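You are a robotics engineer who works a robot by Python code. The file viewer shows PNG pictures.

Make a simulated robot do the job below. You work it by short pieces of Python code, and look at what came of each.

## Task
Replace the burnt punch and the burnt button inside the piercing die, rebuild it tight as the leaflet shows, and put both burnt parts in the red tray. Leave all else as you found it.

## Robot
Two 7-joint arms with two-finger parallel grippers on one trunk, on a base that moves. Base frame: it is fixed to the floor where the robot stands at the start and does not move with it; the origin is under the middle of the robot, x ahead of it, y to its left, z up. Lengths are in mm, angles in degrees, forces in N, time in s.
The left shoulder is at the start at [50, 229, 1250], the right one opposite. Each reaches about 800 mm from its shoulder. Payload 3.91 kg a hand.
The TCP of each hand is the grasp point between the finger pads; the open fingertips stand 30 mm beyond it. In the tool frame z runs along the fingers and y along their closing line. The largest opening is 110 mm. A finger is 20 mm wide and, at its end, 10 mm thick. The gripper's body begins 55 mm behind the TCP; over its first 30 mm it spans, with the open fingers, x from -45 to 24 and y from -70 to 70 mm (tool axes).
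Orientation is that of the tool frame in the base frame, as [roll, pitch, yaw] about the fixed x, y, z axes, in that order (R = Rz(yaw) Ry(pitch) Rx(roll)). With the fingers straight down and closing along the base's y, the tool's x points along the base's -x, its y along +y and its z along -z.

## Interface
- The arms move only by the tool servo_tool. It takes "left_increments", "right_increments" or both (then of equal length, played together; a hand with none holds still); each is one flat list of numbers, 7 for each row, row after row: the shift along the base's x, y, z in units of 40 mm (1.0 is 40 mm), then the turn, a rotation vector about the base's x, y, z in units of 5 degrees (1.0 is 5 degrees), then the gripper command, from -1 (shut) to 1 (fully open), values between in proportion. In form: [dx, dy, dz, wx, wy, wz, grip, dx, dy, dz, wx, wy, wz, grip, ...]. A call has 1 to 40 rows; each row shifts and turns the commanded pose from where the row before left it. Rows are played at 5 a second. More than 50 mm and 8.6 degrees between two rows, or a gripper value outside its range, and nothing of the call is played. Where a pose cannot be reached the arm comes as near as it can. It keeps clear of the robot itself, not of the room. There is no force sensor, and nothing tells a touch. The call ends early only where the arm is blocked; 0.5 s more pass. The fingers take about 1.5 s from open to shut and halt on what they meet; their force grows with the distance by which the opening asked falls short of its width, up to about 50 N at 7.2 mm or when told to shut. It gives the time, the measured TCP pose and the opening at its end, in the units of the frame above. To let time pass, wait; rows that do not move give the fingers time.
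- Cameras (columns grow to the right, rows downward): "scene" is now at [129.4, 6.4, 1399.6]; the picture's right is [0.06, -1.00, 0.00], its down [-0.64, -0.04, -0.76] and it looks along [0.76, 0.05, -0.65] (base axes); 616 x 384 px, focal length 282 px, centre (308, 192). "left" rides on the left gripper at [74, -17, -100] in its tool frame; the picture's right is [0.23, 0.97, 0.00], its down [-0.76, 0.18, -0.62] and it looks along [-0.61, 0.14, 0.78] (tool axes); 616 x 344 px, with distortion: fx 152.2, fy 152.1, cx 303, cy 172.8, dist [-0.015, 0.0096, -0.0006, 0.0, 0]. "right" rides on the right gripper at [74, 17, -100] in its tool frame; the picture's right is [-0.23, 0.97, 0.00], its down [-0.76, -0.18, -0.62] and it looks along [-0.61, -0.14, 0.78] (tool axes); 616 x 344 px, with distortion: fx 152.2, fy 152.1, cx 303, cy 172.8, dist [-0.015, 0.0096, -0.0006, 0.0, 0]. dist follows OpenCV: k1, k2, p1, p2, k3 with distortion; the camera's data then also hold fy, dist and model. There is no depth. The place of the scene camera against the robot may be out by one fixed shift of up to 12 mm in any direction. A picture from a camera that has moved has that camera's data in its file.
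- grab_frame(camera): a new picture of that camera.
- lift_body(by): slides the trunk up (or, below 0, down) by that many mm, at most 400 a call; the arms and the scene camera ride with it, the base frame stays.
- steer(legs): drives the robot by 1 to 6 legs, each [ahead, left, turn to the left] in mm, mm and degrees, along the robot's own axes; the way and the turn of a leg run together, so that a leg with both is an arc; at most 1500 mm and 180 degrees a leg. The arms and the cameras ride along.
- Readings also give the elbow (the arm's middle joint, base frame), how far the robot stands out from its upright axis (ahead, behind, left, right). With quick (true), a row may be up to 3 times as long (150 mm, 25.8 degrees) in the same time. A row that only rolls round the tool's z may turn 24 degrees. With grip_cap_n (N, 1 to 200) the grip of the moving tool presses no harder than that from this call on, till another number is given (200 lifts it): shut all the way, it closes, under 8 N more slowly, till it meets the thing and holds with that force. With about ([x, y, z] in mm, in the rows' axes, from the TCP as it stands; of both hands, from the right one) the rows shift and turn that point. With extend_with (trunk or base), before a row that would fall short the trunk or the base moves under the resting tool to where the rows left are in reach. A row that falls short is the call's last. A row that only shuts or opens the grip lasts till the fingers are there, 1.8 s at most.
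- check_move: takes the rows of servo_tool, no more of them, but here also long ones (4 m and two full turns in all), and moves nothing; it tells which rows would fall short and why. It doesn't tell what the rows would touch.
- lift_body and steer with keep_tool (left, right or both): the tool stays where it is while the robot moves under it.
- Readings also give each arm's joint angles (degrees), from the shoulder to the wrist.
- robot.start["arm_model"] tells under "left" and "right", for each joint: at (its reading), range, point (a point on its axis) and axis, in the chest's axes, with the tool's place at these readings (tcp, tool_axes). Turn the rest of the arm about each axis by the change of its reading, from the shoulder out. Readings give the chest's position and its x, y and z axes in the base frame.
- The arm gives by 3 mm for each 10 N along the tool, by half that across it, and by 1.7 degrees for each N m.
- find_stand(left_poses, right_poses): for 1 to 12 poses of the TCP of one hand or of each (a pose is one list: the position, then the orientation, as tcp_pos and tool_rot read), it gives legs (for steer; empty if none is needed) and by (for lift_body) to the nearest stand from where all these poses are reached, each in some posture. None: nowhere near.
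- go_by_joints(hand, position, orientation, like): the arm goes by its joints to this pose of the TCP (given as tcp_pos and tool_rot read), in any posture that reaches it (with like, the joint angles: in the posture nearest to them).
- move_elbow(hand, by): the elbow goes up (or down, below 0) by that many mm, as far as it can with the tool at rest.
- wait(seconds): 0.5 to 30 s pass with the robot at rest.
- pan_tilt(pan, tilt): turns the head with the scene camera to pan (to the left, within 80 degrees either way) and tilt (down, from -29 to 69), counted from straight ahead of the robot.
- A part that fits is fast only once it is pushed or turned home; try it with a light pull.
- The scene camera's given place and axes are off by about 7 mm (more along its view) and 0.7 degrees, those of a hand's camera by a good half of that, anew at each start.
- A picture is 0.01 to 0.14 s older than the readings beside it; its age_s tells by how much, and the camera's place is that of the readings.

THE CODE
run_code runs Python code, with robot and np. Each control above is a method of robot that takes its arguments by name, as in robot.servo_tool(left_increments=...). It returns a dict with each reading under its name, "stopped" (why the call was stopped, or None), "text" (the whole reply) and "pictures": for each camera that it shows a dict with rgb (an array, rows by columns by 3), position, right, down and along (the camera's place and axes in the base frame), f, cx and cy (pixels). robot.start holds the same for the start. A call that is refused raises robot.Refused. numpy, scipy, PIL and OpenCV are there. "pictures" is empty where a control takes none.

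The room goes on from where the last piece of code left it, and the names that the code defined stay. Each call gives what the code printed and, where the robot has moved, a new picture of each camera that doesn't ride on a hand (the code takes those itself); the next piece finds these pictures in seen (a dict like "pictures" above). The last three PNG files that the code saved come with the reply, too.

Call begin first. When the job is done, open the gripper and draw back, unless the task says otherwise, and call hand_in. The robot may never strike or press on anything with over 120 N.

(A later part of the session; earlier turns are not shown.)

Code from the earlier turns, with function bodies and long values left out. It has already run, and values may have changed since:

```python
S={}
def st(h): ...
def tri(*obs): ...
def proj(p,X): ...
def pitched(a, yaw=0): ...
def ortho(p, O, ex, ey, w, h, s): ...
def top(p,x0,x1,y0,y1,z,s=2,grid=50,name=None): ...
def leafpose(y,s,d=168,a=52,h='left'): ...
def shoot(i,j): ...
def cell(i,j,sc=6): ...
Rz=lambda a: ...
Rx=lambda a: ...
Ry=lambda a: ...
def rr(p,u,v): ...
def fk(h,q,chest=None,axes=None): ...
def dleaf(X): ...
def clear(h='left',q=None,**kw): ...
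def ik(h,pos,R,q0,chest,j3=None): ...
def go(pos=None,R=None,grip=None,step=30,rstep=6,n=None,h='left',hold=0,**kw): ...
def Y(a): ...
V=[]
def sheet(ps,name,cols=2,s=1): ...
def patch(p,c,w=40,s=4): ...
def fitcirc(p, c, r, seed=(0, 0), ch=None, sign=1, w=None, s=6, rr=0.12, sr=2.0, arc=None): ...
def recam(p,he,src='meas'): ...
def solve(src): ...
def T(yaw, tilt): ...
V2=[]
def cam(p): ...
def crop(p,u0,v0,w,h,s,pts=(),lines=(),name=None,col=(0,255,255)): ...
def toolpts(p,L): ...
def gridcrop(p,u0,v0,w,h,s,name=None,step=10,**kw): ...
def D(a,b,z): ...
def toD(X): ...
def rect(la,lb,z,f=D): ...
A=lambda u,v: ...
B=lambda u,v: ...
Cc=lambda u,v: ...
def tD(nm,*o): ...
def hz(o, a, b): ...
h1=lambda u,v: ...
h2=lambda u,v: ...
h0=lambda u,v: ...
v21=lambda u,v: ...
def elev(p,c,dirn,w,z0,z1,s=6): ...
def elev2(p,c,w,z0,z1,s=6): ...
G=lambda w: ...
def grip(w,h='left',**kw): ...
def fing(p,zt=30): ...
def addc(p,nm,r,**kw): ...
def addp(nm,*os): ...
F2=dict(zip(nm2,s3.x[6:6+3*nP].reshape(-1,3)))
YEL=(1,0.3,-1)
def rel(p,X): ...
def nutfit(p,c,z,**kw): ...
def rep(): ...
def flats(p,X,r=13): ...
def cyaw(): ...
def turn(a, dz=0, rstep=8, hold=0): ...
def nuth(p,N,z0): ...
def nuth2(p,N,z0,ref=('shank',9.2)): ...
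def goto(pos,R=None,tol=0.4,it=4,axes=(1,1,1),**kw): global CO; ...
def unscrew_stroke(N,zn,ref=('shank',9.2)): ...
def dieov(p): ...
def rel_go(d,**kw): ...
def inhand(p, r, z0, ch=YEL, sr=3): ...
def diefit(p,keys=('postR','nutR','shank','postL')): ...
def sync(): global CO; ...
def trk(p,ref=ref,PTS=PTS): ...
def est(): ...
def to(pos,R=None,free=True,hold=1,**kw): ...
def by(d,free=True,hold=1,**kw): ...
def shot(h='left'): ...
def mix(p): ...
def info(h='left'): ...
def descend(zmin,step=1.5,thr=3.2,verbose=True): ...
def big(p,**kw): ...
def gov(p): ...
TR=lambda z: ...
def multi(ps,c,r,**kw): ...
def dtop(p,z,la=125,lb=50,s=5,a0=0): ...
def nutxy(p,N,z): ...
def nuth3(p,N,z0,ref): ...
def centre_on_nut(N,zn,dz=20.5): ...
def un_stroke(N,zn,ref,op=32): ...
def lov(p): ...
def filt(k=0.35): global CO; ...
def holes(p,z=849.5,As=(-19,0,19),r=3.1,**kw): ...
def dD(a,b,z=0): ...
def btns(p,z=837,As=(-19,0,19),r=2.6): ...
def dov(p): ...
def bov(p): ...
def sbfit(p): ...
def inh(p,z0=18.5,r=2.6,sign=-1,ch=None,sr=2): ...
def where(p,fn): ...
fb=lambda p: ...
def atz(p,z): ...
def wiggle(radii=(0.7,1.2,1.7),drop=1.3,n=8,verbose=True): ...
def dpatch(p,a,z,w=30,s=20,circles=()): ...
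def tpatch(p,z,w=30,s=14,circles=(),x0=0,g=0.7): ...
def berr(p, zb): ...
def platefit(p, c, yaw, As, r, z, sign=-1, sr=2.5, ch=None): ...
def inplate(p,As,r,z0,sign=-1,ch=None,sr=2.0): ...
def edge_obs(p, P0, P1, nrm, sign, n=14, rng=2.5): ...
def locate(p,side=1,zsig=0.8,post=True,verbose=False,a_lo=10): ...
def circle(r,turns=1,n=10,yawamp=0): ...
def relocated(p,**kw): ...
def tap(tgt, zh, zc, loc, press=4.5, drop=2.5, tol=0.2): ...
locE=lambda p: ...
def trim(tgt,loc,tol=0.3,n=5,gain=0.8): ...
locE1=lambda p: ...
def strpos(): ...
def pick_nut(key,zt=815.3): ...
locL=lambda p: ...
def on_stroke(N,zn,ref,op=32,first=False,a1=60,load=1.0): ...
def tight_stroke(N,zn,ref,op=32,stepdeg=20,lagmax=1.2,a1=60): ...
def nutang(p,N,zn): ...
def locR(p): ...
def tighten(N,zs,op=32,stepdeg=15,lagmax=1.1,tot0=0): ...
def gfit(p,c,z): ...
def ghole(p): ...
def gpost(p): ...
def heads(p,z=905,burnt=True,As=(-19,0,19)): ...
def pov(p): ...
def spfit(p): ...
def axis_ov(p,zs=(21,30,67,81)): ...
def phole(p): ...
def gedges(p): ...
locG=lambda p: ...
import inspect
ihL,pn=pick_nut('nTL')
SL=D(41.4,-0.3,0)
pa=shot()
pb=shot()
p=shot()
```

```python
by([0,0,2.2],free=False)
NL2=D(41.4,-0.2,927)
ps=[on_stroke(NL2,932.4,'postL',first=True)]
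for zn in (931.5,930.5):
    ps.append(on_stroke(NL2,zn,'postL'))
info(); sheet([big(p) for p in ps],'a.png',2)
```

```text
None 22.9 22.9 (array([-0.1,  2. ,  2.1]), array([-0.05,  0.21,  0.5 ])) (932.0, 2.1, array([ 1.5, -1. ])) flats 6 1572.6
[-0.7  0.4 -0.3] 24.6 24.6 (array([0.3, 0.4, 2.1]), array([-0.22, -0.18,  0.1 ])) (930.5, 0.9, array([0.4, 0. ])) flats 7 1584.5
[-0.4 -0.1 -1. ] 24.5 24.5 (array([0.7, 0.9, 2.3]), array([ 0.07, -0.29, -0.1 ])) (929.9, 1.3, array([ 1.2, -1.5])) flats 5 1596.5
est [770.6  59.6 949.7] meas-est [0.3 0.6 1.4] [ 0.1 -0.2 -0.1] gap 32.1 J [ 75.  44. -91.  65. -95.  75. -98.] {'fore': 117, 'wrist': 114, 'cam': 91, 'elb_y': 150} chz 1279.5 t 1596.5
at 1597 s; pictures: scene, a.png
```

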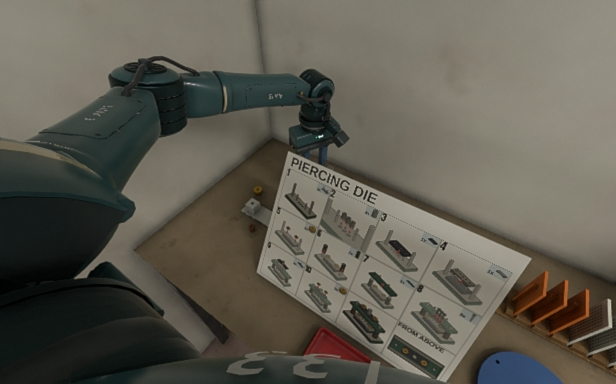

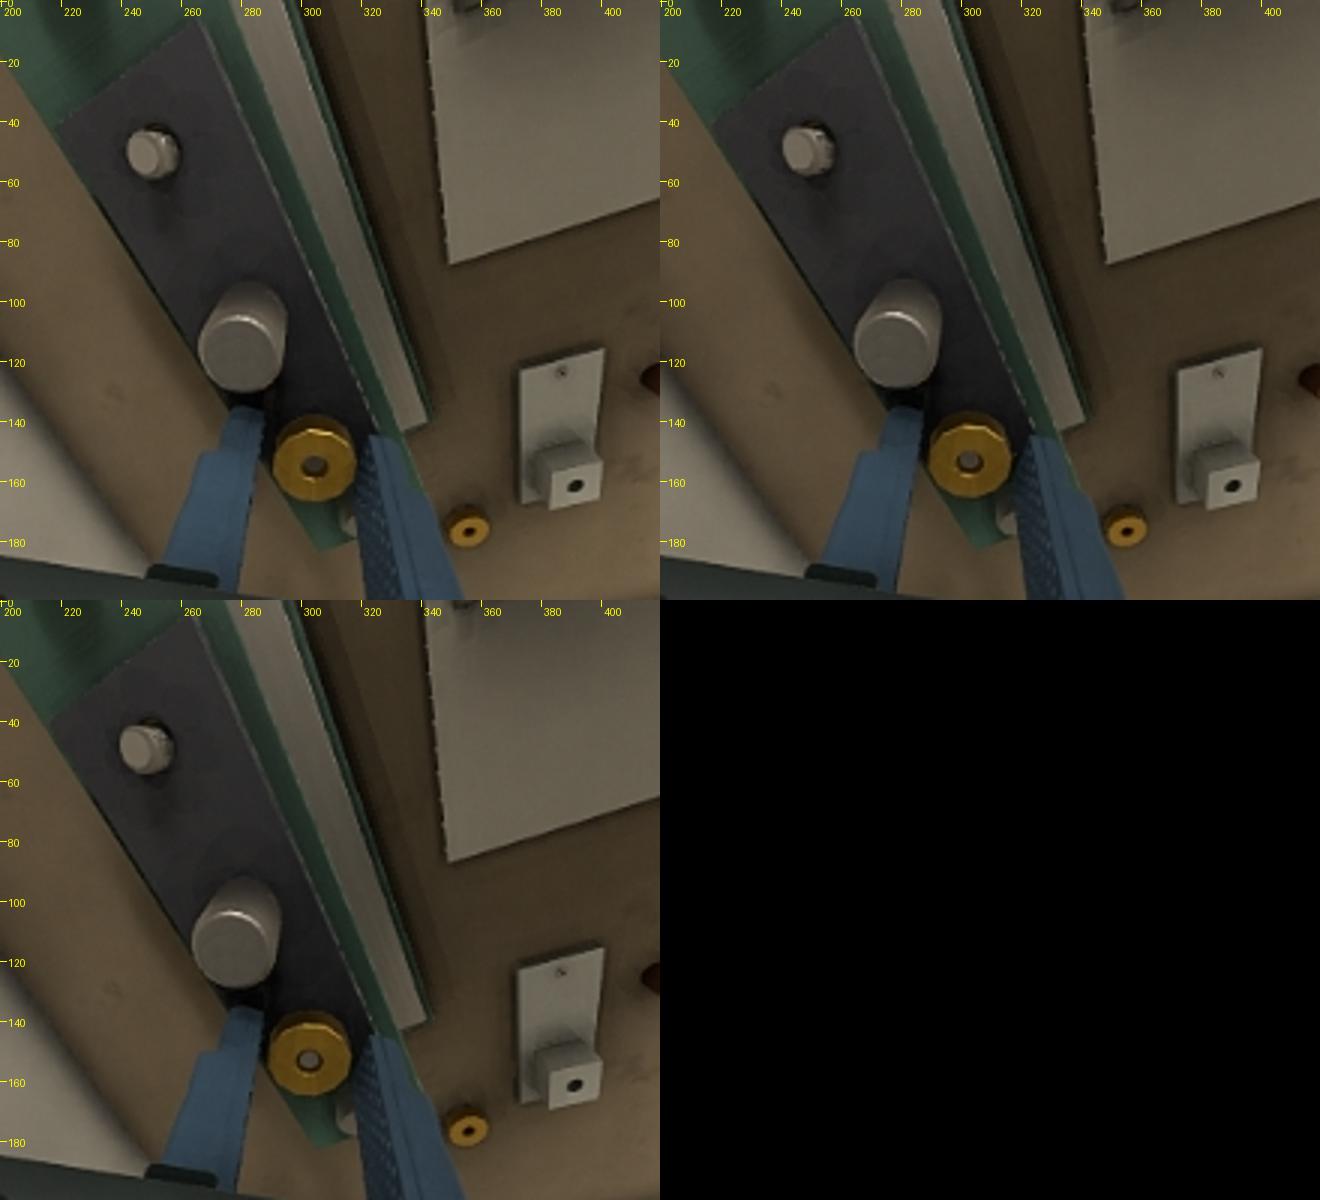

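```python
p=on_stroke(NL2,929.5,'postL')
by([0,0,1.5]);turn(279,rstep=14,hold=1);filt()
by([0,0,42],step=10); to([735,185,990],Y(279))
ihR,pn=pick_nut('nTR'); info()
sheet([big(p),big(pn)],'a.png',2)
```

```text
[ 0.3 -0.2 -1.8] 23.2 23.2 (array([0.6, 0.5, 0.4]), array([ 0.12, -0.  , -0.3 ])) (930.0, 1.5, array([ 1.1, -1.5])) flats 7 1608.6
nut [701.8 212.3 815.3] 12.7 5.2 flats 17
[-0.3 -0.1  0. ]
gap 24.5
in hand (array([-0.32,  0.06, 20.5 ]), np.float64(12.6), np.float64(4.5))
est [702.  212.3 876. ] meas-est [0.5 0.2 0.3] [-0.1 -0.   0. ] gap 24.5 J [ 62.  57. -87.  57. -92.  65. 108.] {'fore': 163, 'wrist': 170, 'cam': 234, 'elb_y': 197} chz 1281.1 t 1623.4
at 1623 s; pictures: scene, a.png
```

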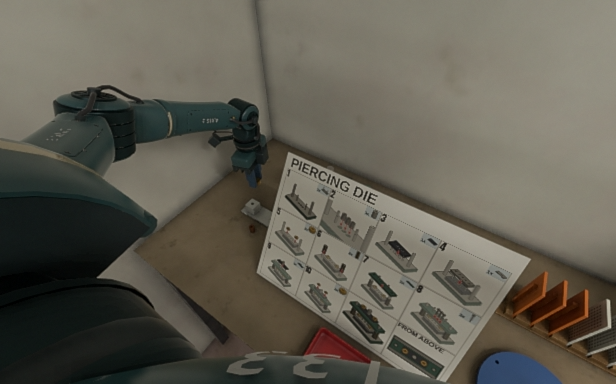

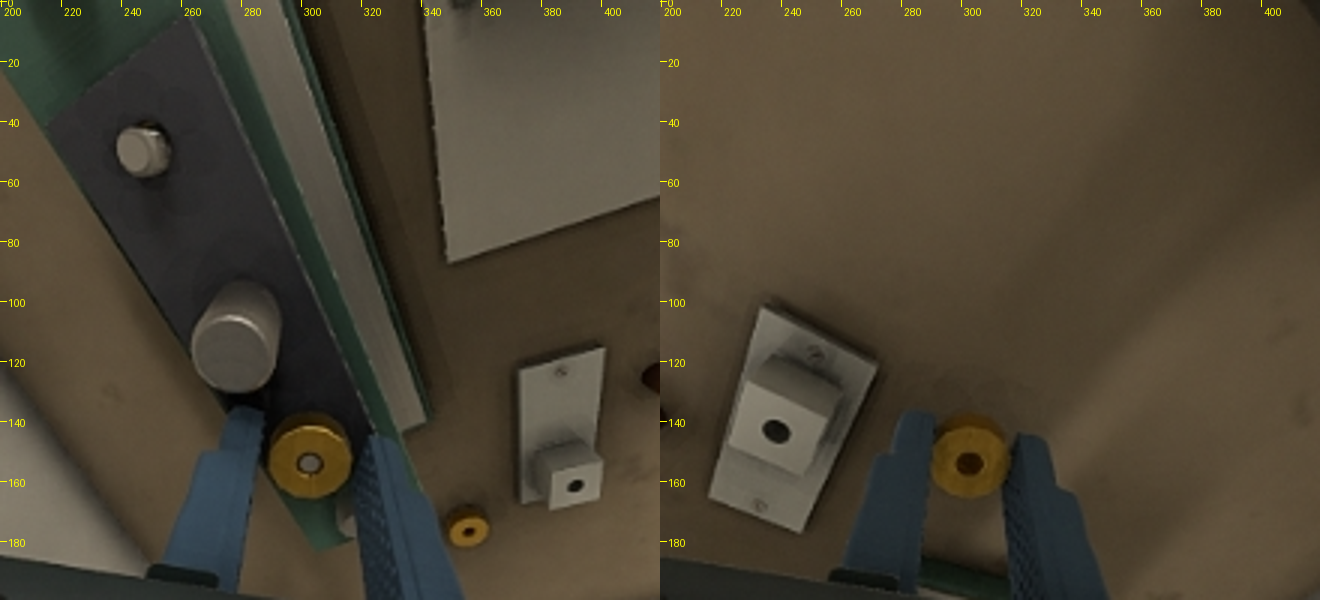

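```python
to([715,190,1000],Y(279))
SR=D(-42.6,-0.3,0)
to([SL[0],SL[1],1000],Y(279)); to([SR[0],SR[1],1000],Y(279)); pa=shot()
to([SR[0],SR[1],990],Y(279),step=6); pb=shot()
def gshank(p):
    X,R,q=fitcirc(cam(p),D(0,0,943.6),9.0,rr=.1,sr=2.5)
    return (toD(p['est'][0])[:2]-(toD(X)[:2])).round(1),round(R,1),round(q,1)
for p in (pa,pb):
    X,R,q=fitcirc(cam(p),D(-42.6,0,927.5),3.0,rr=.25); print('stud',toD(X).round(1),round(R,1),round(q,1),'hand',toD(p['est'][0]).round(1),gshank(p),inh(p,20.5,13,1,YEL))
sheet([gridcrop(cam(p),260,70,100,100,6,pts=[D(-42.6,0,927.5),D(-42.6,0,912.5),D(0,0,943.6)],step=20) for p in (pa,pb)],'a.png',2)
info()
```

```text
stud [-4.300e+01  5.000e-01  9.275e+02] 3.2 5.3 hand [-4.2400e+01 -2.0000e-01  1.0005e+03] (array([-41.8,   0.1]), np.float64(9.8), np.float64(4.6)) (array([-0.37, -0.22, 20.5 ]), np.float64(12.44), np.float64(5.3))
stud [-4.270e+01 -2.000e-01  9.275e+02] 3.0 5.4 hand [-4.230e+01 -7.000e-01  9.904e+02] (array([-42.4,   0.1]), np.float64(9.7), np.float64(4.9)) (array([-0.38, -0.19, 20.5 ]), np.float64(12.45), np.float64(5.4))
est [783.1 -23.2 990.4] meas-est [-0.8  0.5  0.6] [ 0.1  0.2 -0.1] gap 24.5 J [ 77.  36. -86.  67. -98.  82. 130.] {'fore': 141, 'wrist': 130, 'cam': 106, 'elb_y': 114} chz 1280.0 t 1628.3
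at 1628 s; pictures: scene, a.png
```

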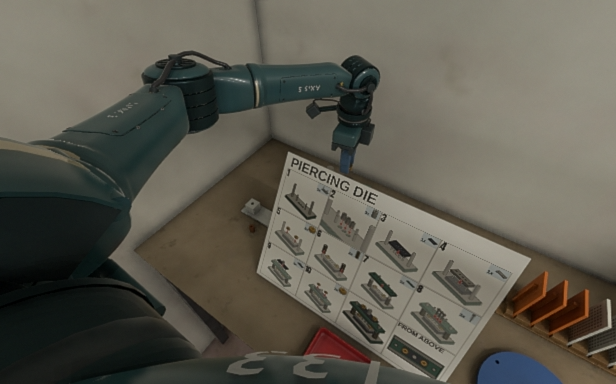

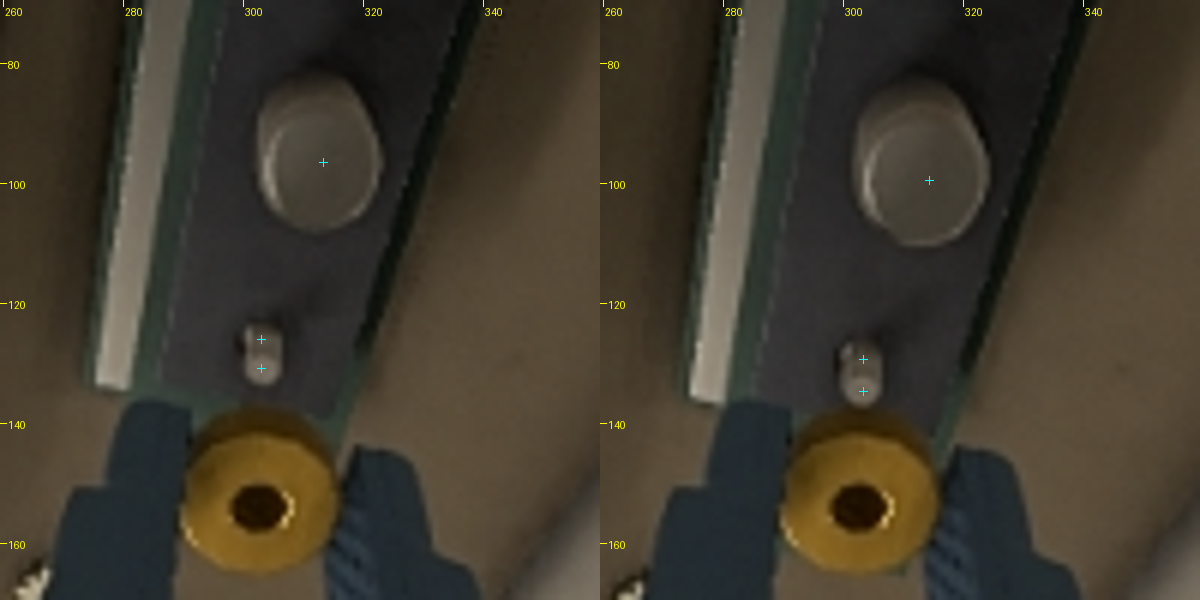

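```python
by([0,0,-23],step=4)
p=shot(); print(gshank(p), toD(est()).round(1))
print(descend(945)); p=shot(); print(inh(p,20.5,13,1,YEL),gshank(p)); info()
sheet([big(p)],'a.png',1)
```

```text
(array([-44.6,   1.8]), np.float64(9.3), np.float64(2.5)) [-4.220e+01 -8.000e-01  9.673e+02]
[(965.8, 966.5), (964.3, 964.8), (962.8, 962.4), (961.3, 962.2), (959.8, 959.9), (958.3, 958.5), (956.8, 957.0), (955.3, 954.7), (953.8, 954.0), (952.3, 953.1), (950.8, 953.1), (949.3, 953.1)]
(np.float64(953.1), np.float64(3.8))
(array([-0.23, -0.17, 20.5 ]), np.float64(12.57), np.float64(6.2)) (array([-42.7,   1.6]), np.float64(9.7), np.float64(5.8))
est [782.9 -23.1 949.3] meas-est [0.7 0.6 3.8] [ 0.2 -0.1  0. ] gap 24.5 J [  74.   34.  -87.   64. -100.   79.  129.] {'fore': 114, 'wrist': 129, 'cam': 101, 'elb_y': 107} chz 1281.3 t 1636.1
at 1636 s; pictures: scene, a.png
```

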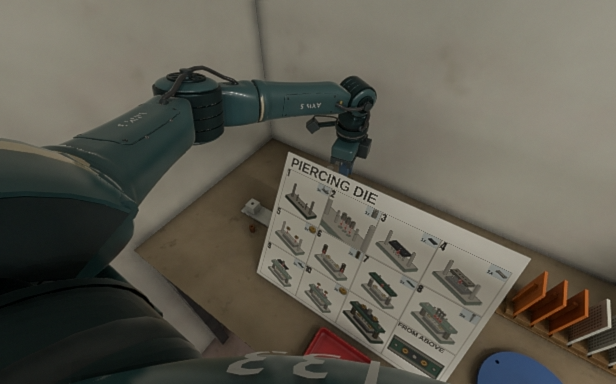

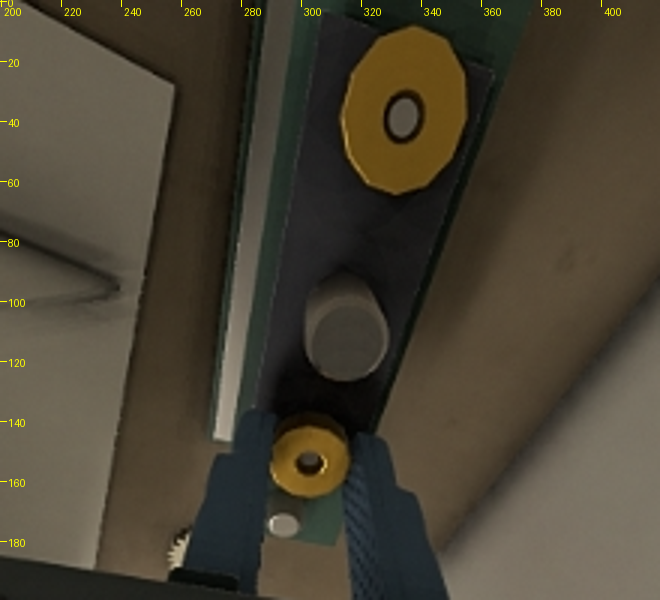

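```python
by([0,0,1.8],free=False)
NR2=D(-42.5,-0.3,927)
ps=[on_stroke(NR2,932.4,'postR',first=True)]
for zn in (931.6,930.7,929.8):
    ps.append(on_stroke(NR2,zn,'postR'))
info(); sheet([big(p) for p in ps],'a.png',2)
```

```text
None 24.5 24.5 (array([ 1.4, -0.2,  3.3]), array([-0.09,  0.15, -0.  ])) (932.0, 0.4, array([-0.9,  0.4])) flats 1 1641.9
[-0.3  0.5  0.6] 23.2 23.1 (array([ 0.1, -0.4,  1.3]), array([-0.04,  0.01,  0.  ])) (930.0, 0.1, array([-0.2, -0.7])) flats 25 1654.0
[ 0.3  0.3 -2.2] 24.4 24.4 (array([0.9, 1.1, 0.4]), array([-0.13, -0.  ,  0.1 ])) (930.1, 0.4, array([-0.3, -1.3])) flats 25 1666.3
[-0.  -1.  -1.5] 24.2 24.2 (array([0.7, 1.2, 1.4]), array([-0.03, -0.01, -0.5 ])) (928.9, 0.3, array([-1. , -0.2])) flats 25 1678.3
est [782.9 -24.8 948.7] meas-est [ 0.  -0.8  0.1] [ 0.  -0.1 -0.1] gap 31.6 J [ 76.  34. -92.  64. -96.  76. -89.] {'fore': 114, 'wrist': 127, 'cam': 105, 'elb_y': 107} chz 1280.9 t 1678.3
at 1678 s; pictures: scene, a.png
```

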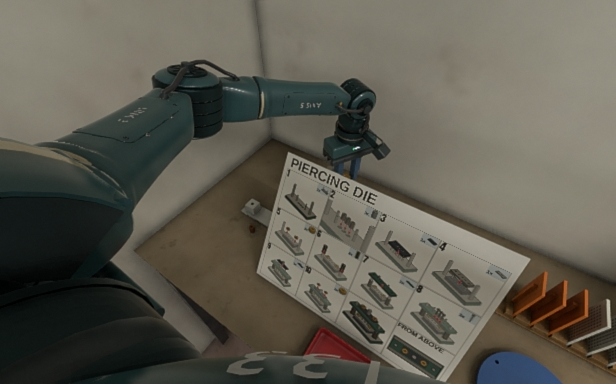

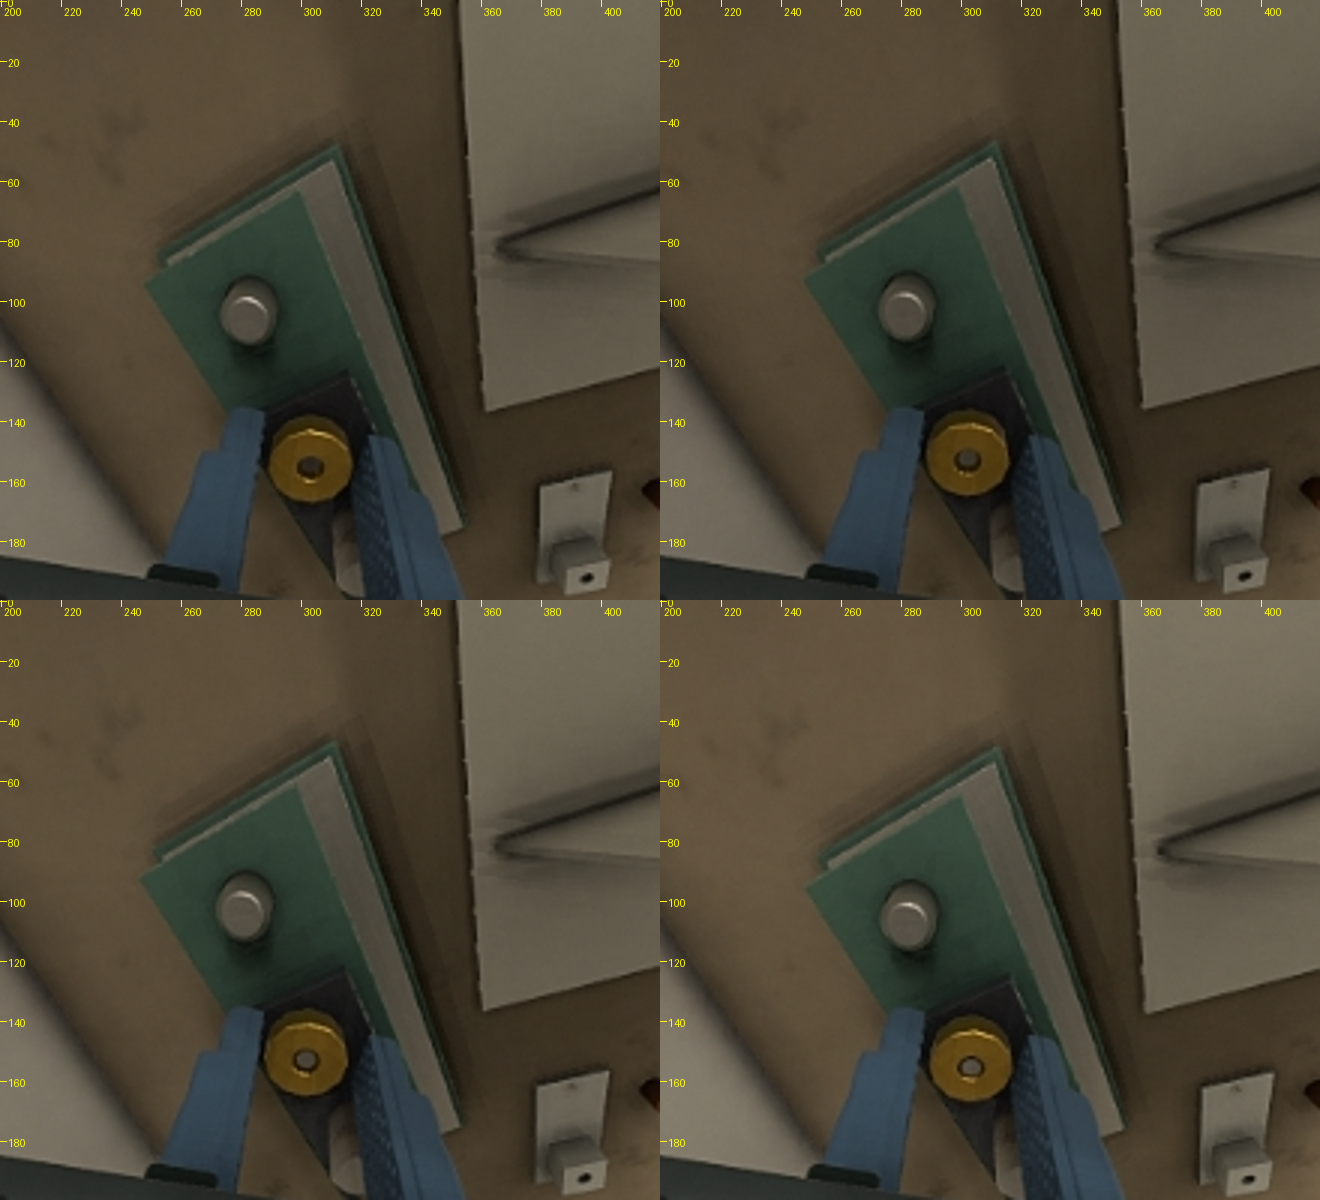

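```python
r=tighten(NR2,(928.7,927.8,927.1),tot0=939); print(r); p=shot(); info(); sheet([big(p)],'a.png',1)
```

```text
flats 27 [-0.2  1.5 -0.9] 23.0 [(282, -0.22, 23.2), (267, -0.52, 23.2), (252, -0.32, 23.2), (237, -0.42, 23.2), (222, -0.42, 23.2), (207, -0.32, 23.2), (192, -0.32, 23.2), (177, -0.32, 23.2), (162, -0.32, 23.2), (147, -0.12, 23.2), (132, -0.32, 23.2), (117, -0.52, 23.2), (102, -0.22, 23.2), (87, -0.12, 23.2), (72, -0.32, 23.2), (57, -0.52, 23.2)]
total 1179 max lag -0.12
flats 16 [ 0.2 -0.9 -3. ] 23.0 [(271, -0.06, 23.0), (256, -0.26, 23.0), (241, -0.06, 23.0), (226, -0.26, 23.0), (211, -0.26, 23.0), (196, -0.16, 23.0), (181, -0.16, 23.0), (166, -0.06, 23.0), (151, -0.16, 23.0), (136, 0.04, 23.0), (121, 0.24, 23.0), (106, -0.16, 23.0), (91, 0.14, 23.0), (76, -0.26, 23.0), (61, -0.06, 23.0)]
total 1404 max lag 0.24
flats 7 [-0.4  0.  -2.8] 25.0 [(292, -0.11, 24.9), (277, -0.11, 24.9), (262, -0.01, 24.9), (247, -0.41, 24.9), (232, -0.11, 24.9), (217, -0.21, 24.9), (202, -0.31, 24.9), (187, -0.01, 24.9), (172, -0.21, 24.9), (157, -0.11, 24.9), (142, 0.19, 24.9), (127, -0.01, 24.9), (112, 0.19, 24.9), (97, 0.19, 24.9), (82, -0.31, 24.0), (67, 0.39, 23.1), (52, 0.29, 23.1)]
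total 1659 max lag 0.39
False
est [783.  -23.9 946.3] meas-est [ 0.8 -0.1  0.9] [ 0.1  0.1 -0.2] gap 31.8 J [ 77.  34. -94.  64. -95.  75. -97.] {'fore': 114, 'wrist': 128, 'cam': 97, 'elb_y': 108} chz 1278.2 t 1746.5
at 1747 s; pictures: scene, a.png
```

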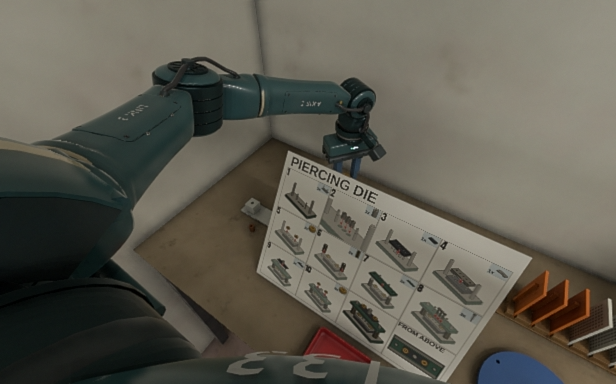

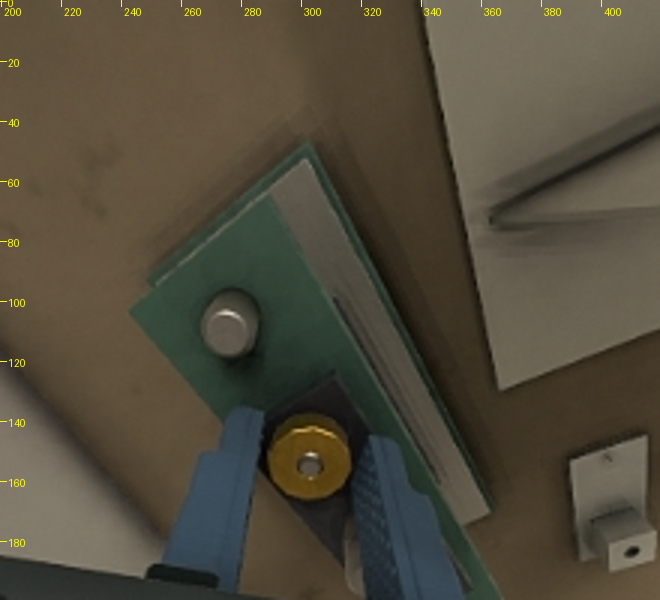

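```python
def tight2(N,zn,stepdeg=8,lagmax=1.1,op=32,a1=60,nmax=30):
    by([0,0,1.5]);turn(300,rstep=14,hold=1);filt()
    p=shot();X,q=nutxy(p,N,zn);fl=flats(p,X)[0];ya=300-((300-fl)%30)
    if ya<280: ya+=30
    turn(ya,hold=1);filt()
    d=centre_on_nut(N,zn);g_=grip(0);tr=[];a=ya;p0=shot()
    while a-stepdeg>=a1 and len(tr)<nmax:
        a-=stepdeg;e,w=turn(a,dz=-stepdeg/240,rstep=4,hold=1);tr.append((round(a),float(w[2]),S['left_finger_gap']))
        if w[2]>lagmax or S['left_finger_gap']>g_+1.3:break
    print('flats',round(fl),d,g_,tr)
    if tr[-1][1]>0.5: turn(cyaw()+tr[-1][1],hold=1)
    grip(op);filt();p1=shot();X1,q=nutxy(p1,N,zn);print('flats after',round(flats(p1,X1)[0]))
    return tr,p0,p1
tr,p0,p1=tight2(NR2,926.8); info(); sheet([big(p0),big(p1)],'a.png',2)
```

```text
flats 14 [-0.8  0.6 -0.5] 23.3 [(276, 0.88, 23.0), (268, 0.48, 23.0), (260, 0.57, 23.0), (252, 0.98, 23.0), (244, 1.17, 23.0)]
flats after 14
est [782.5 -23.5 947.8] meas-est [-0.2 -0.7  0.2] [-0.  -0.3  0. ] gap 32.2 J [ 75.  35. -90.  65. -98.  77.  96.] {'fore': 111, 'wrist': 126, 'cam': 143, 'elb_y': 109} chz 1278.6 t 1758.3
at 1758 s; pictures: scene, a.png
```

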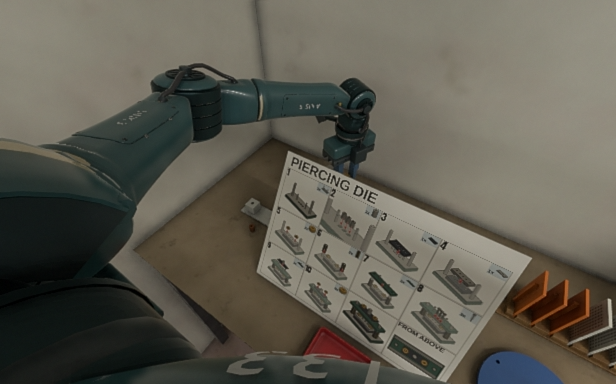

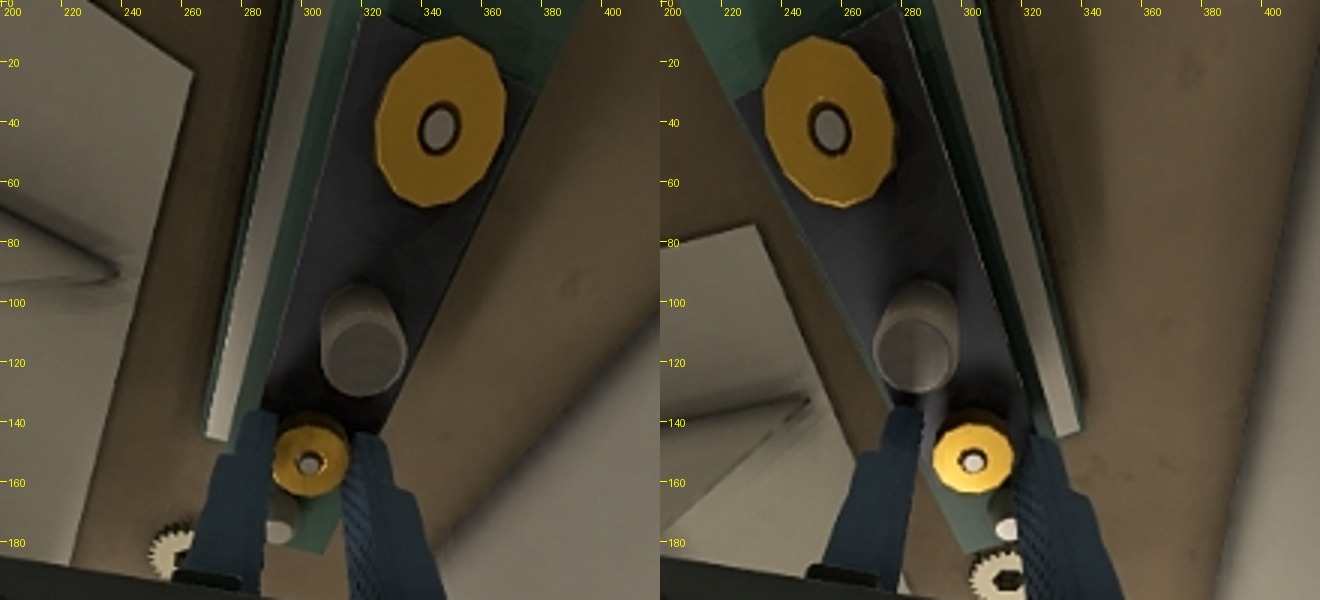

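```python
def goto_nut(N,zn):
    turn(279,rstep=14,hold=1);filt();e=est();to([e[0],e[1],990],Y(279),step=10);grip(38)
    to([N[0],N[1],990],Y(279));to([N[0],N[1],965],Y(279),step=8)
    p=shot();X,q=nutxy(p,N,zn);print('nut',toD(X).round(1),round(q,1))
    to([N[0],N[1],zn+20.5],Y(279),step=5);grip(32)
goto_nut(NL2,928.8)
r=tighten(NL2,(928.7,927.8),tot0=939); print(r); p=shot(); info(); sheet([big(p)],'a.png',1)
```

```text
nut [4.190e+01 2.000e-01 9.288e+02] 7.3
flats 6 [ 0.7  1.  -2. ] 24.6 [(291, -0.12, 24.5), (276, -0.02, 24.5), (261, 0.08, 24.5), (246, 0.18, 24.5), (231, 0.18, 24.5), (216, 0.18, 24.5), (201, 0.18, 24.5), (186, 0.18, 24.5), (171, -0.12, 24.5), (156, 0.18, 24.5), (141, 0.08, 24.5), (126, 0.18, 24.5), (111, 0.28, 24.5), (96, 0.17, 24.5), (81, -0.03, 24.5), (66, -0.13, 24.5)]
total 1179 max lag 0.28
flats 6 [-0.5  0.1 -2.2] 23.8 [(291, 0.04, 23.8), (276, 0.14, 23.8), (261, 0.04, 23.8), (246, 0.04, 23.8), (231, 0.24, 23.8), (216, 0.14, 23.8), (201, 0.24, 23.8), (186, 0.44, 23.8), (171, 0.14, 23.8), (156, 0.34, 23.8), (141, 0.24, 23.8), (126, 0.54, 23.8), (111, 0.34, 23.8), (96, 0.14, 23.8), (81, 0.34, 23.8), (66, 0.54, 23.8)]
total 1419 max lag 0.54
False
est [770.   60.5 947.6] meas-est [-0.9  0.5 -0.2] [ 0.1 -0.1 -0.3] gap 31.7 J [ 76.  44. -92.  65. -95.  74. -92.] {'fore': 115, 'wrist': 114, 'cam': 100, 'elb_y': 149} chz 1279.3 t 1808.1
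at 1808 s; pictures: scene, a.png
```

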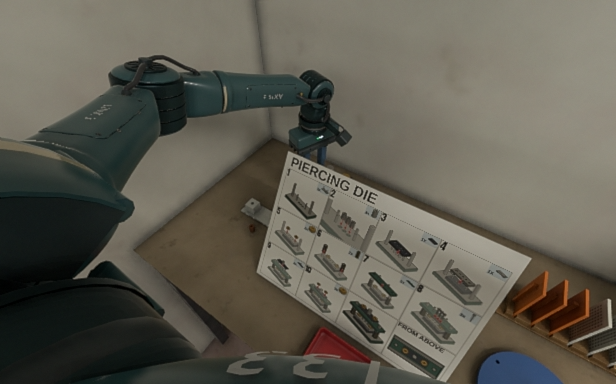

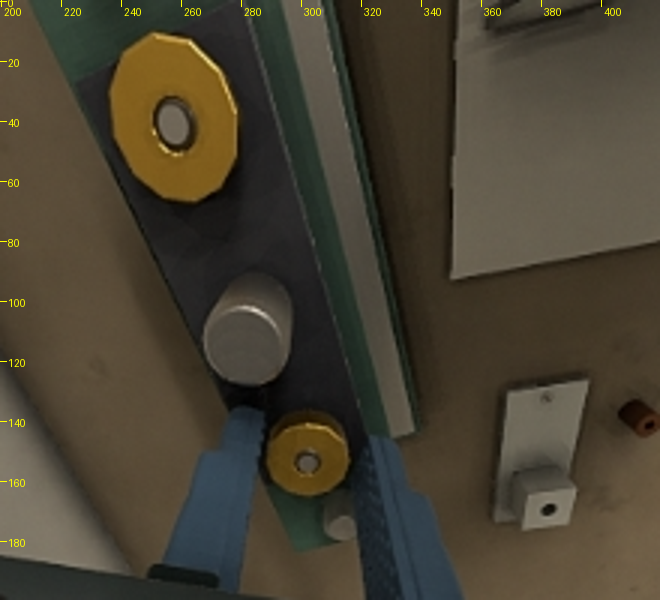

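```python
tr,p0,p1=tight2(NL2,927.0,stepdeg=10,lagmax=1.35); info(); sheet([big(p0),big(p1)],'a.png',2)
```

```text
flats 7 [ 0.5 -0.2 -1.7] 23.8 [(297, 0.92, 23.2), (287, 0.62, 23.2), (277, 0.12, 23.2), (267, 1.12, 24.0), (257, 0.82, 24.8), (247, 0.52, 24.5), (237, 0.02, 23.7), (227, 1.42, 23.1)]
flats after 12
est [770.8  60.9 947.9] meas-est [0.2 0.2 1. ] [ 0.1 -0.2  0.1] gap 32.4 J [ 74.  44. -89.  65. -96.  76.  70.] {'fore': 113, 'wrist': 116, 'cam': 171, 'elb_y': 149} chz 1276.7 t 1824.1
at 1824 s; pictures: scene, a.png
```

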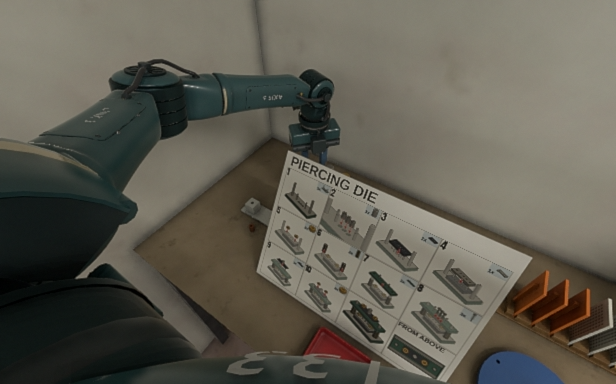

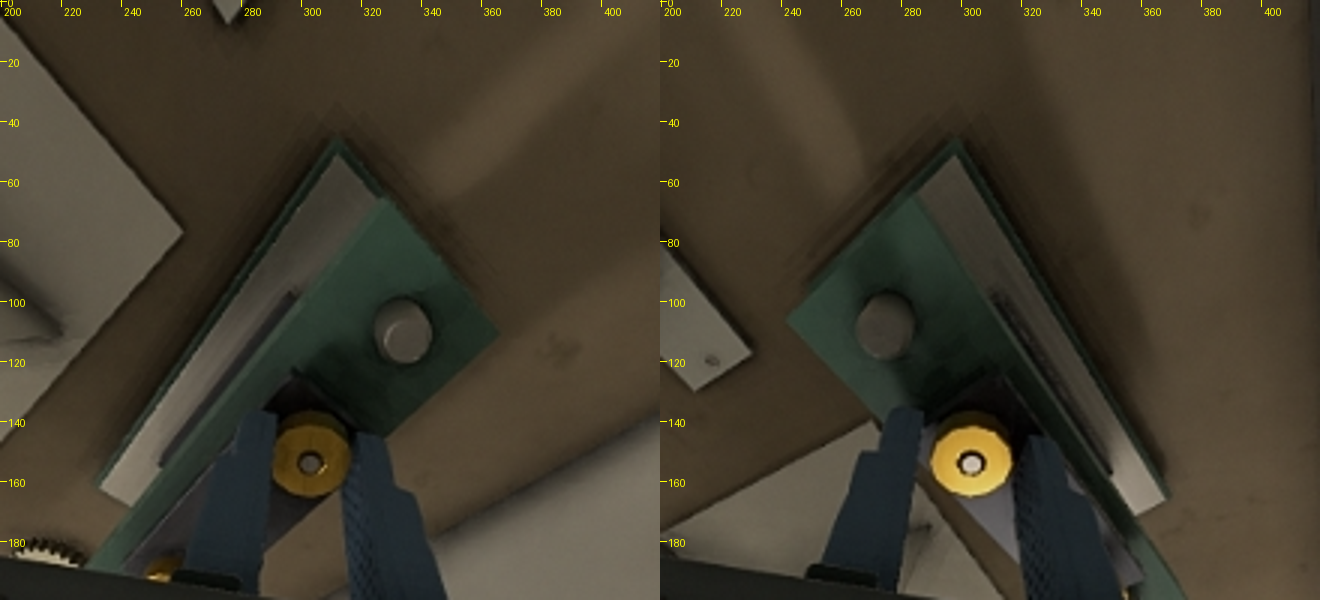

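```python
tr,p0,p1=tight2(NL2,927.0,stepdeg=5,lagmax=1.6,nmax=12)
goto_nut(NR2,927.0)
tr,p2,p3=tight2(NR2,927.0,stepdeg=5,lagmax=1.6,nmax=12)
info(); sheet([big(p0),big(p1),big(p2),big(p3)],'a.png',2)
```

```text
flats 14 [ 0.2 -0.1 -2.7] 24.0 [(279, -0.17, 23.2), (274, 0.83, 22.8), (269, 1.23, 23.5), (264, 0.93, 24.2), (259, 0.83, 24.6), (254, 0.53, 24.7), (249, 0.43, 24.6), (244, 0.23, 24.1), (239, 0.03, 24.0), (234, 0.03, 23.0), (229, 0.93, 23.1), (224, 1.23, 23.9)]
flats after 13
nut [-4.15e+01 -6.00e-01  9.27e+02] 6.9
flats 13 [ 0.1  0.9 -1.2] 23.7 [(278, 0.85, 24.2), (273, 0.65, 24.5), (268, 0.55, 24.7), (263, 0.65, 24.6), (258, 0.35, 24.5), (253, -0.35, 24.1), (248, -0.05, 23.1), (243, 0.75, 23.1), (238, 1.45, 23.2), (233, 0.95, 23.8), (228, 0.75, 24.2), (223, 0.65, 24.6)]
flats after 8
est [783.3 -22.8 947.4] meas-est [0.1 0.4 0.2] [-0.  0. -0.] gap 31.6 J [ 75.  34. -90.  64. -97.  77.  74.] {'fore': 111, 'wrist': 129, 'cam': 171, 'elb_y': 107} chz 1277.9 t 1858.3
at 1858 s; pictures: scene, a.png
```

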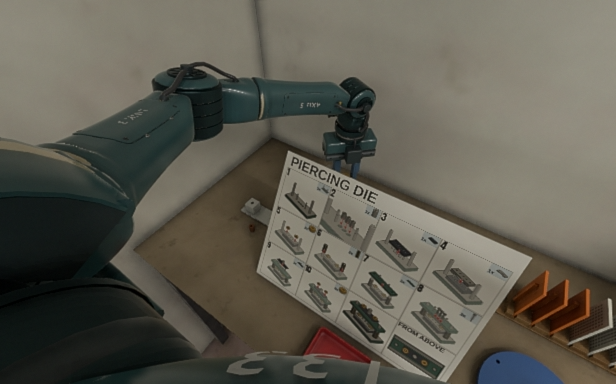

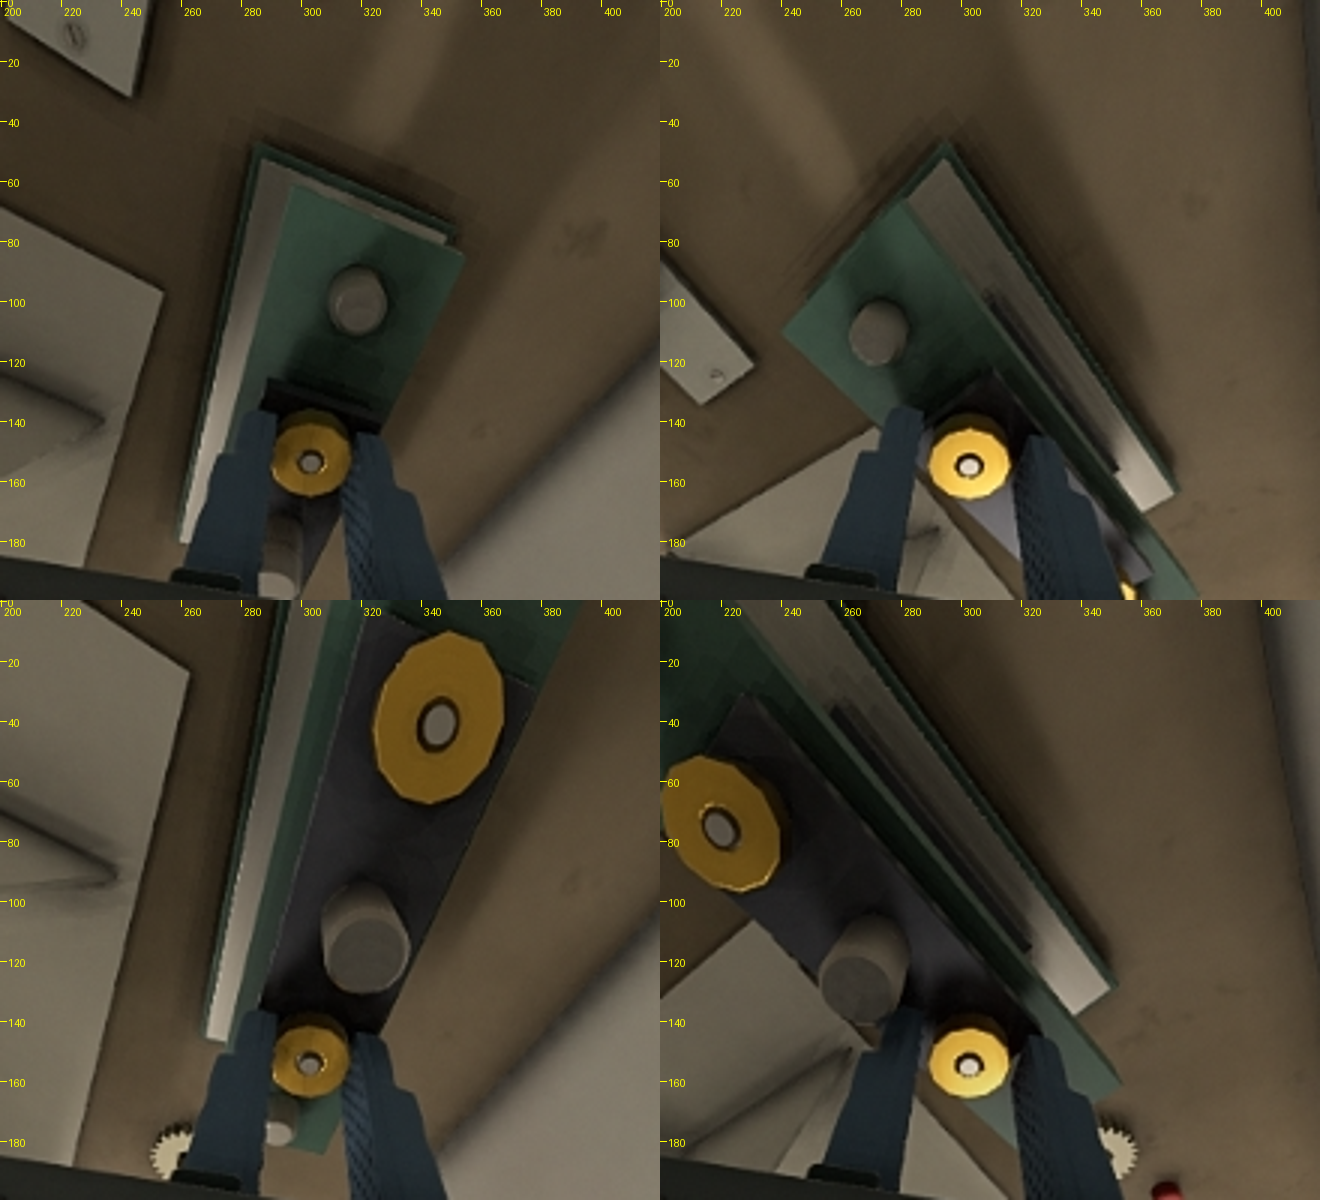

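```python
turn(279,rstep=14,hold=1);filt();e=est();to([e[0],e[1],990],Y(279),step=10);grip(60)
ps=[]
for a in (-110,-80,-45,-10,25):
    to(D(a,0,992),Y(279)); ps.append(shot())
def m(ps,c,r,**kw):
    X,d,e,rs=multi(ps,c,r,**kw);return d.round(1).tolist(),e,[(a,b) for a,b in rs]
np.set_printoptions(suppress=True)
print('nutR',m(ps[:4],D(-42,0,927),13,ch=YEL),toD(F2['nutR']).round(1))
print('nutL',m(ps[2:],D(42,0,927),13,ch=YEL),toD(F2['nutL']).round(1))
print('shank',m(ps[1:],F2['shank'],9.3),toD(F2['shank']).round(1))
sheet([dieov(p) for p in ps[1:]],'a.png',2)
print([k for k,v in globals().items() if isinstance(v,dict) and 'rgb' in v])
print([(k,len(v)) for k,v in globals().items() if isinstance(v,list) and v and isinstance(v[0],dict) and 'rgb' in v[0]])
info()
```

```text
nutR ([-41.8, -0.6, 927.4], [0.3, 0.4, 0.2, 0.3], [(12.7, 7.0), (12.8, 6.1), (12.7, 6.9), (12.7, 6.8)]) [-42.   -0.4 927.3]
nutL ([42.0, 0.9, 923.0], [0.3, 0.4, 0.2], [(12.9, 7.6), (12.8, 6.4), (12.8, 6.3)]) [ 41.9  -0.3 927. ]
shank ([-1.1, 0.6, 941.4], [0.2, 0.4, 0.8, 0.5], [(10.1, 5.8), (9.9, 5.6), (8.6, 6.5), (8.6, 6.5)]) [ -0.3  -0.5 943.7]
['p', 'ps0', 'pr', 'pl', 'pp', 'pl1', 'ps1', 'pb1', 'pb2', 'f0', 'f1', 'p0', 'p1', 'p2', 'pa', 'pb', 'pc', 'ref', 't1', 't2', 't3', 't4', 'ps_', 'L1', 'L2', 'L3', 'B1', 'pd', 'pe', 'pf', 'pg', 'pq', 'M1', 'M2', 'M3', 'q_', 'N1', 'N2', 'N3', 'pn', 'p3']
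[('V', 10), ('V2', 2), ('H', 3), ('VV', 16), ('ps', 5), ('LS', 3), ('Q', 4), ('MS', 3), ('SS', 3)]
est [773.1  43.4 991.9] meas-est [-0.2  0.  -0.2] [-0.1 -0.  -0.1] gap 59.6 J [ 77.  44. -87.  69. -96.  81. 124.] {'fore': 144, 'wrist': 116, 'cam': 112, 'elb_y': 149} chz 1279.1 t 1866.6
at 1867 s; pictures: scene, a.png
```

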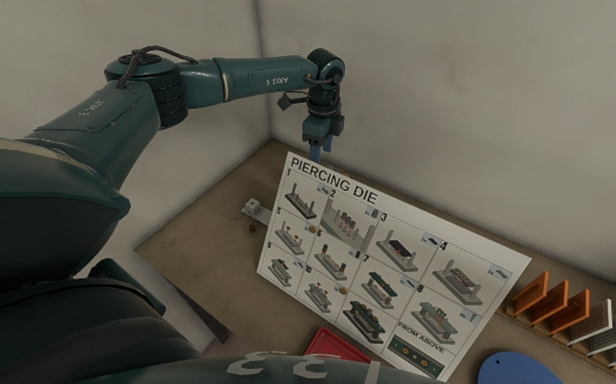

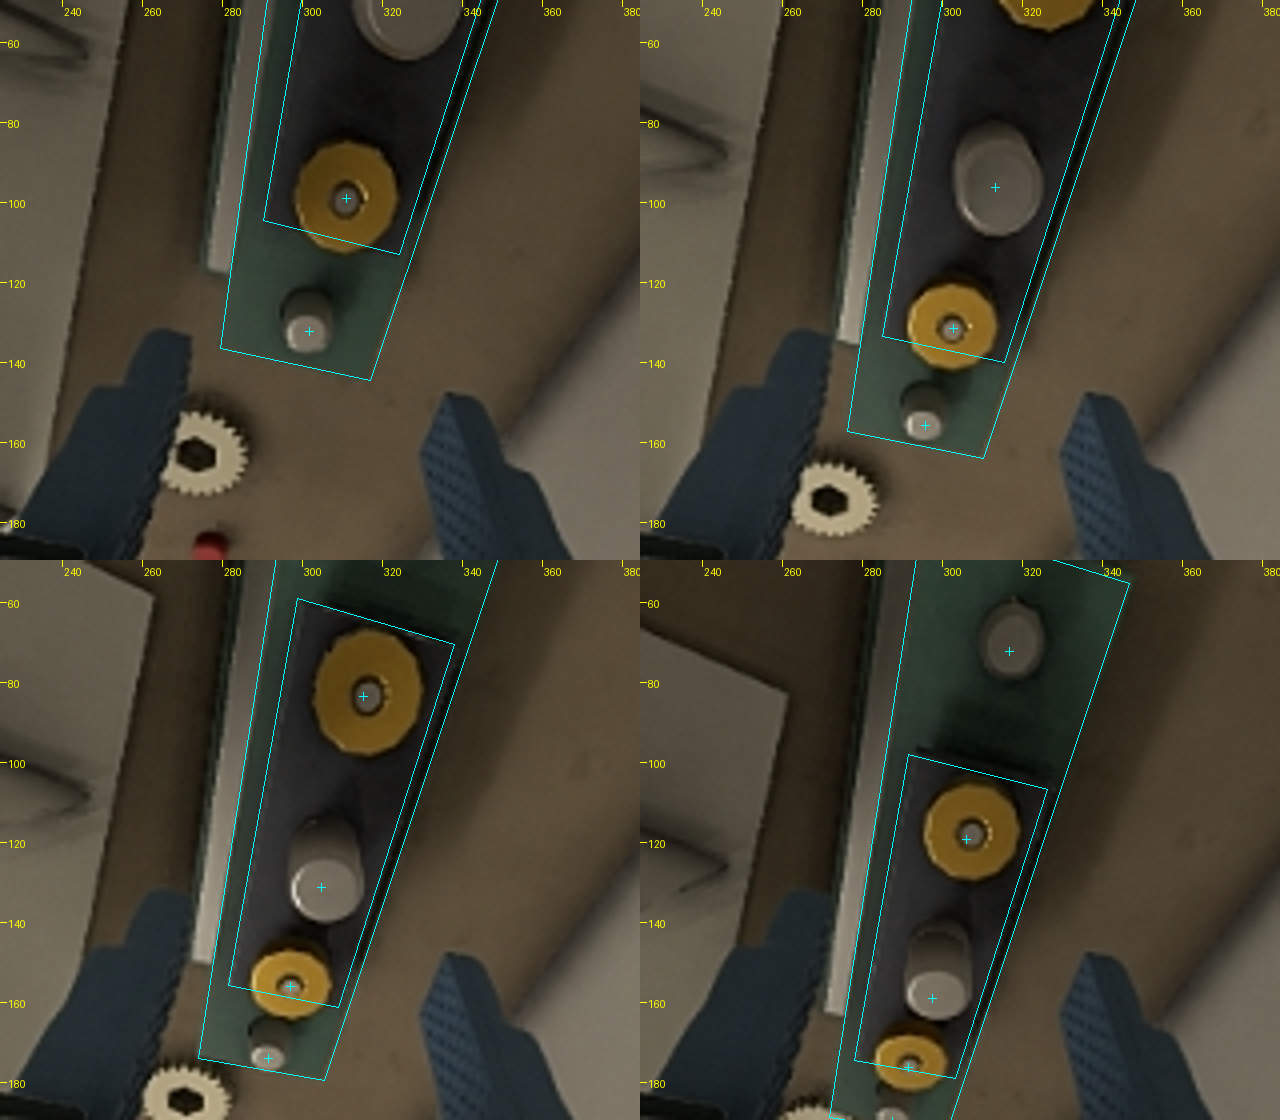

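```python
for nm in ('V','V2','H'):
    for i,p in enumerate(globals()[nm]):
        print(nm,i,np.round(p['position']),np.round(p['along'],2),list(p.keys())[-5:] if i==0 else '')
sheet(V+V2,'a.png',3,0.75)
```

```text
V 0 [ 806.  -71. 1151.] [-0.22  0.58 -0.78] ['cmd', 'meas', 'J', 'gap', 'chest']
V 1 [ 812.  -61. 1101.] [-0.22  0.58 -0.78] 
V 2 [ 757.  -40. 1101.] [ 0.28  0.55 -0.79] 
V 3 [ 732.   -9. 1102.] [ 0.57  0.24 -0.78] 
V 4 [ 720.  -49. 1142.] [ 0.57  0.24 -0.78] 
V 5 [ 846.  -14. 1110.] [-0.56  0.28 -0.78] 
V 6 [ 836.   44. 1110.] [-0.59 -0.2  -0.78] 
V 7 [ 802.   97. 1110.] [-0.28 -0.56 -0.78] 
V 8 [ 753.  112. 1111.] [ 0.2  -0.59 -0.78] 
V 9 [ 754.  142. 1151.] [ 0.2  -0.59 -0.78] 
V2 0 [ 692.  207. 1117.] [ 0.38 -0.64 -0.66] ['cmd', 'meas', 'J', 'gap', 'chest']
V2 1 [ 673.  235. 1027.] [ 0.41 -0.69 -0.6 ] 
H 0 [ 681.  223. 1060.] [-0.18 -0.6  -0.78] ['cmd', 'meas', 'J', 'gap', 'chest']
H 1 [ 724.  183. 1024.] [-0.77 -0.21 -0.6 ] 
H 2 [526. 217. 950.] [ 0.14 -0.61 -0.78]
at 1867 s; pictures: a.png
```

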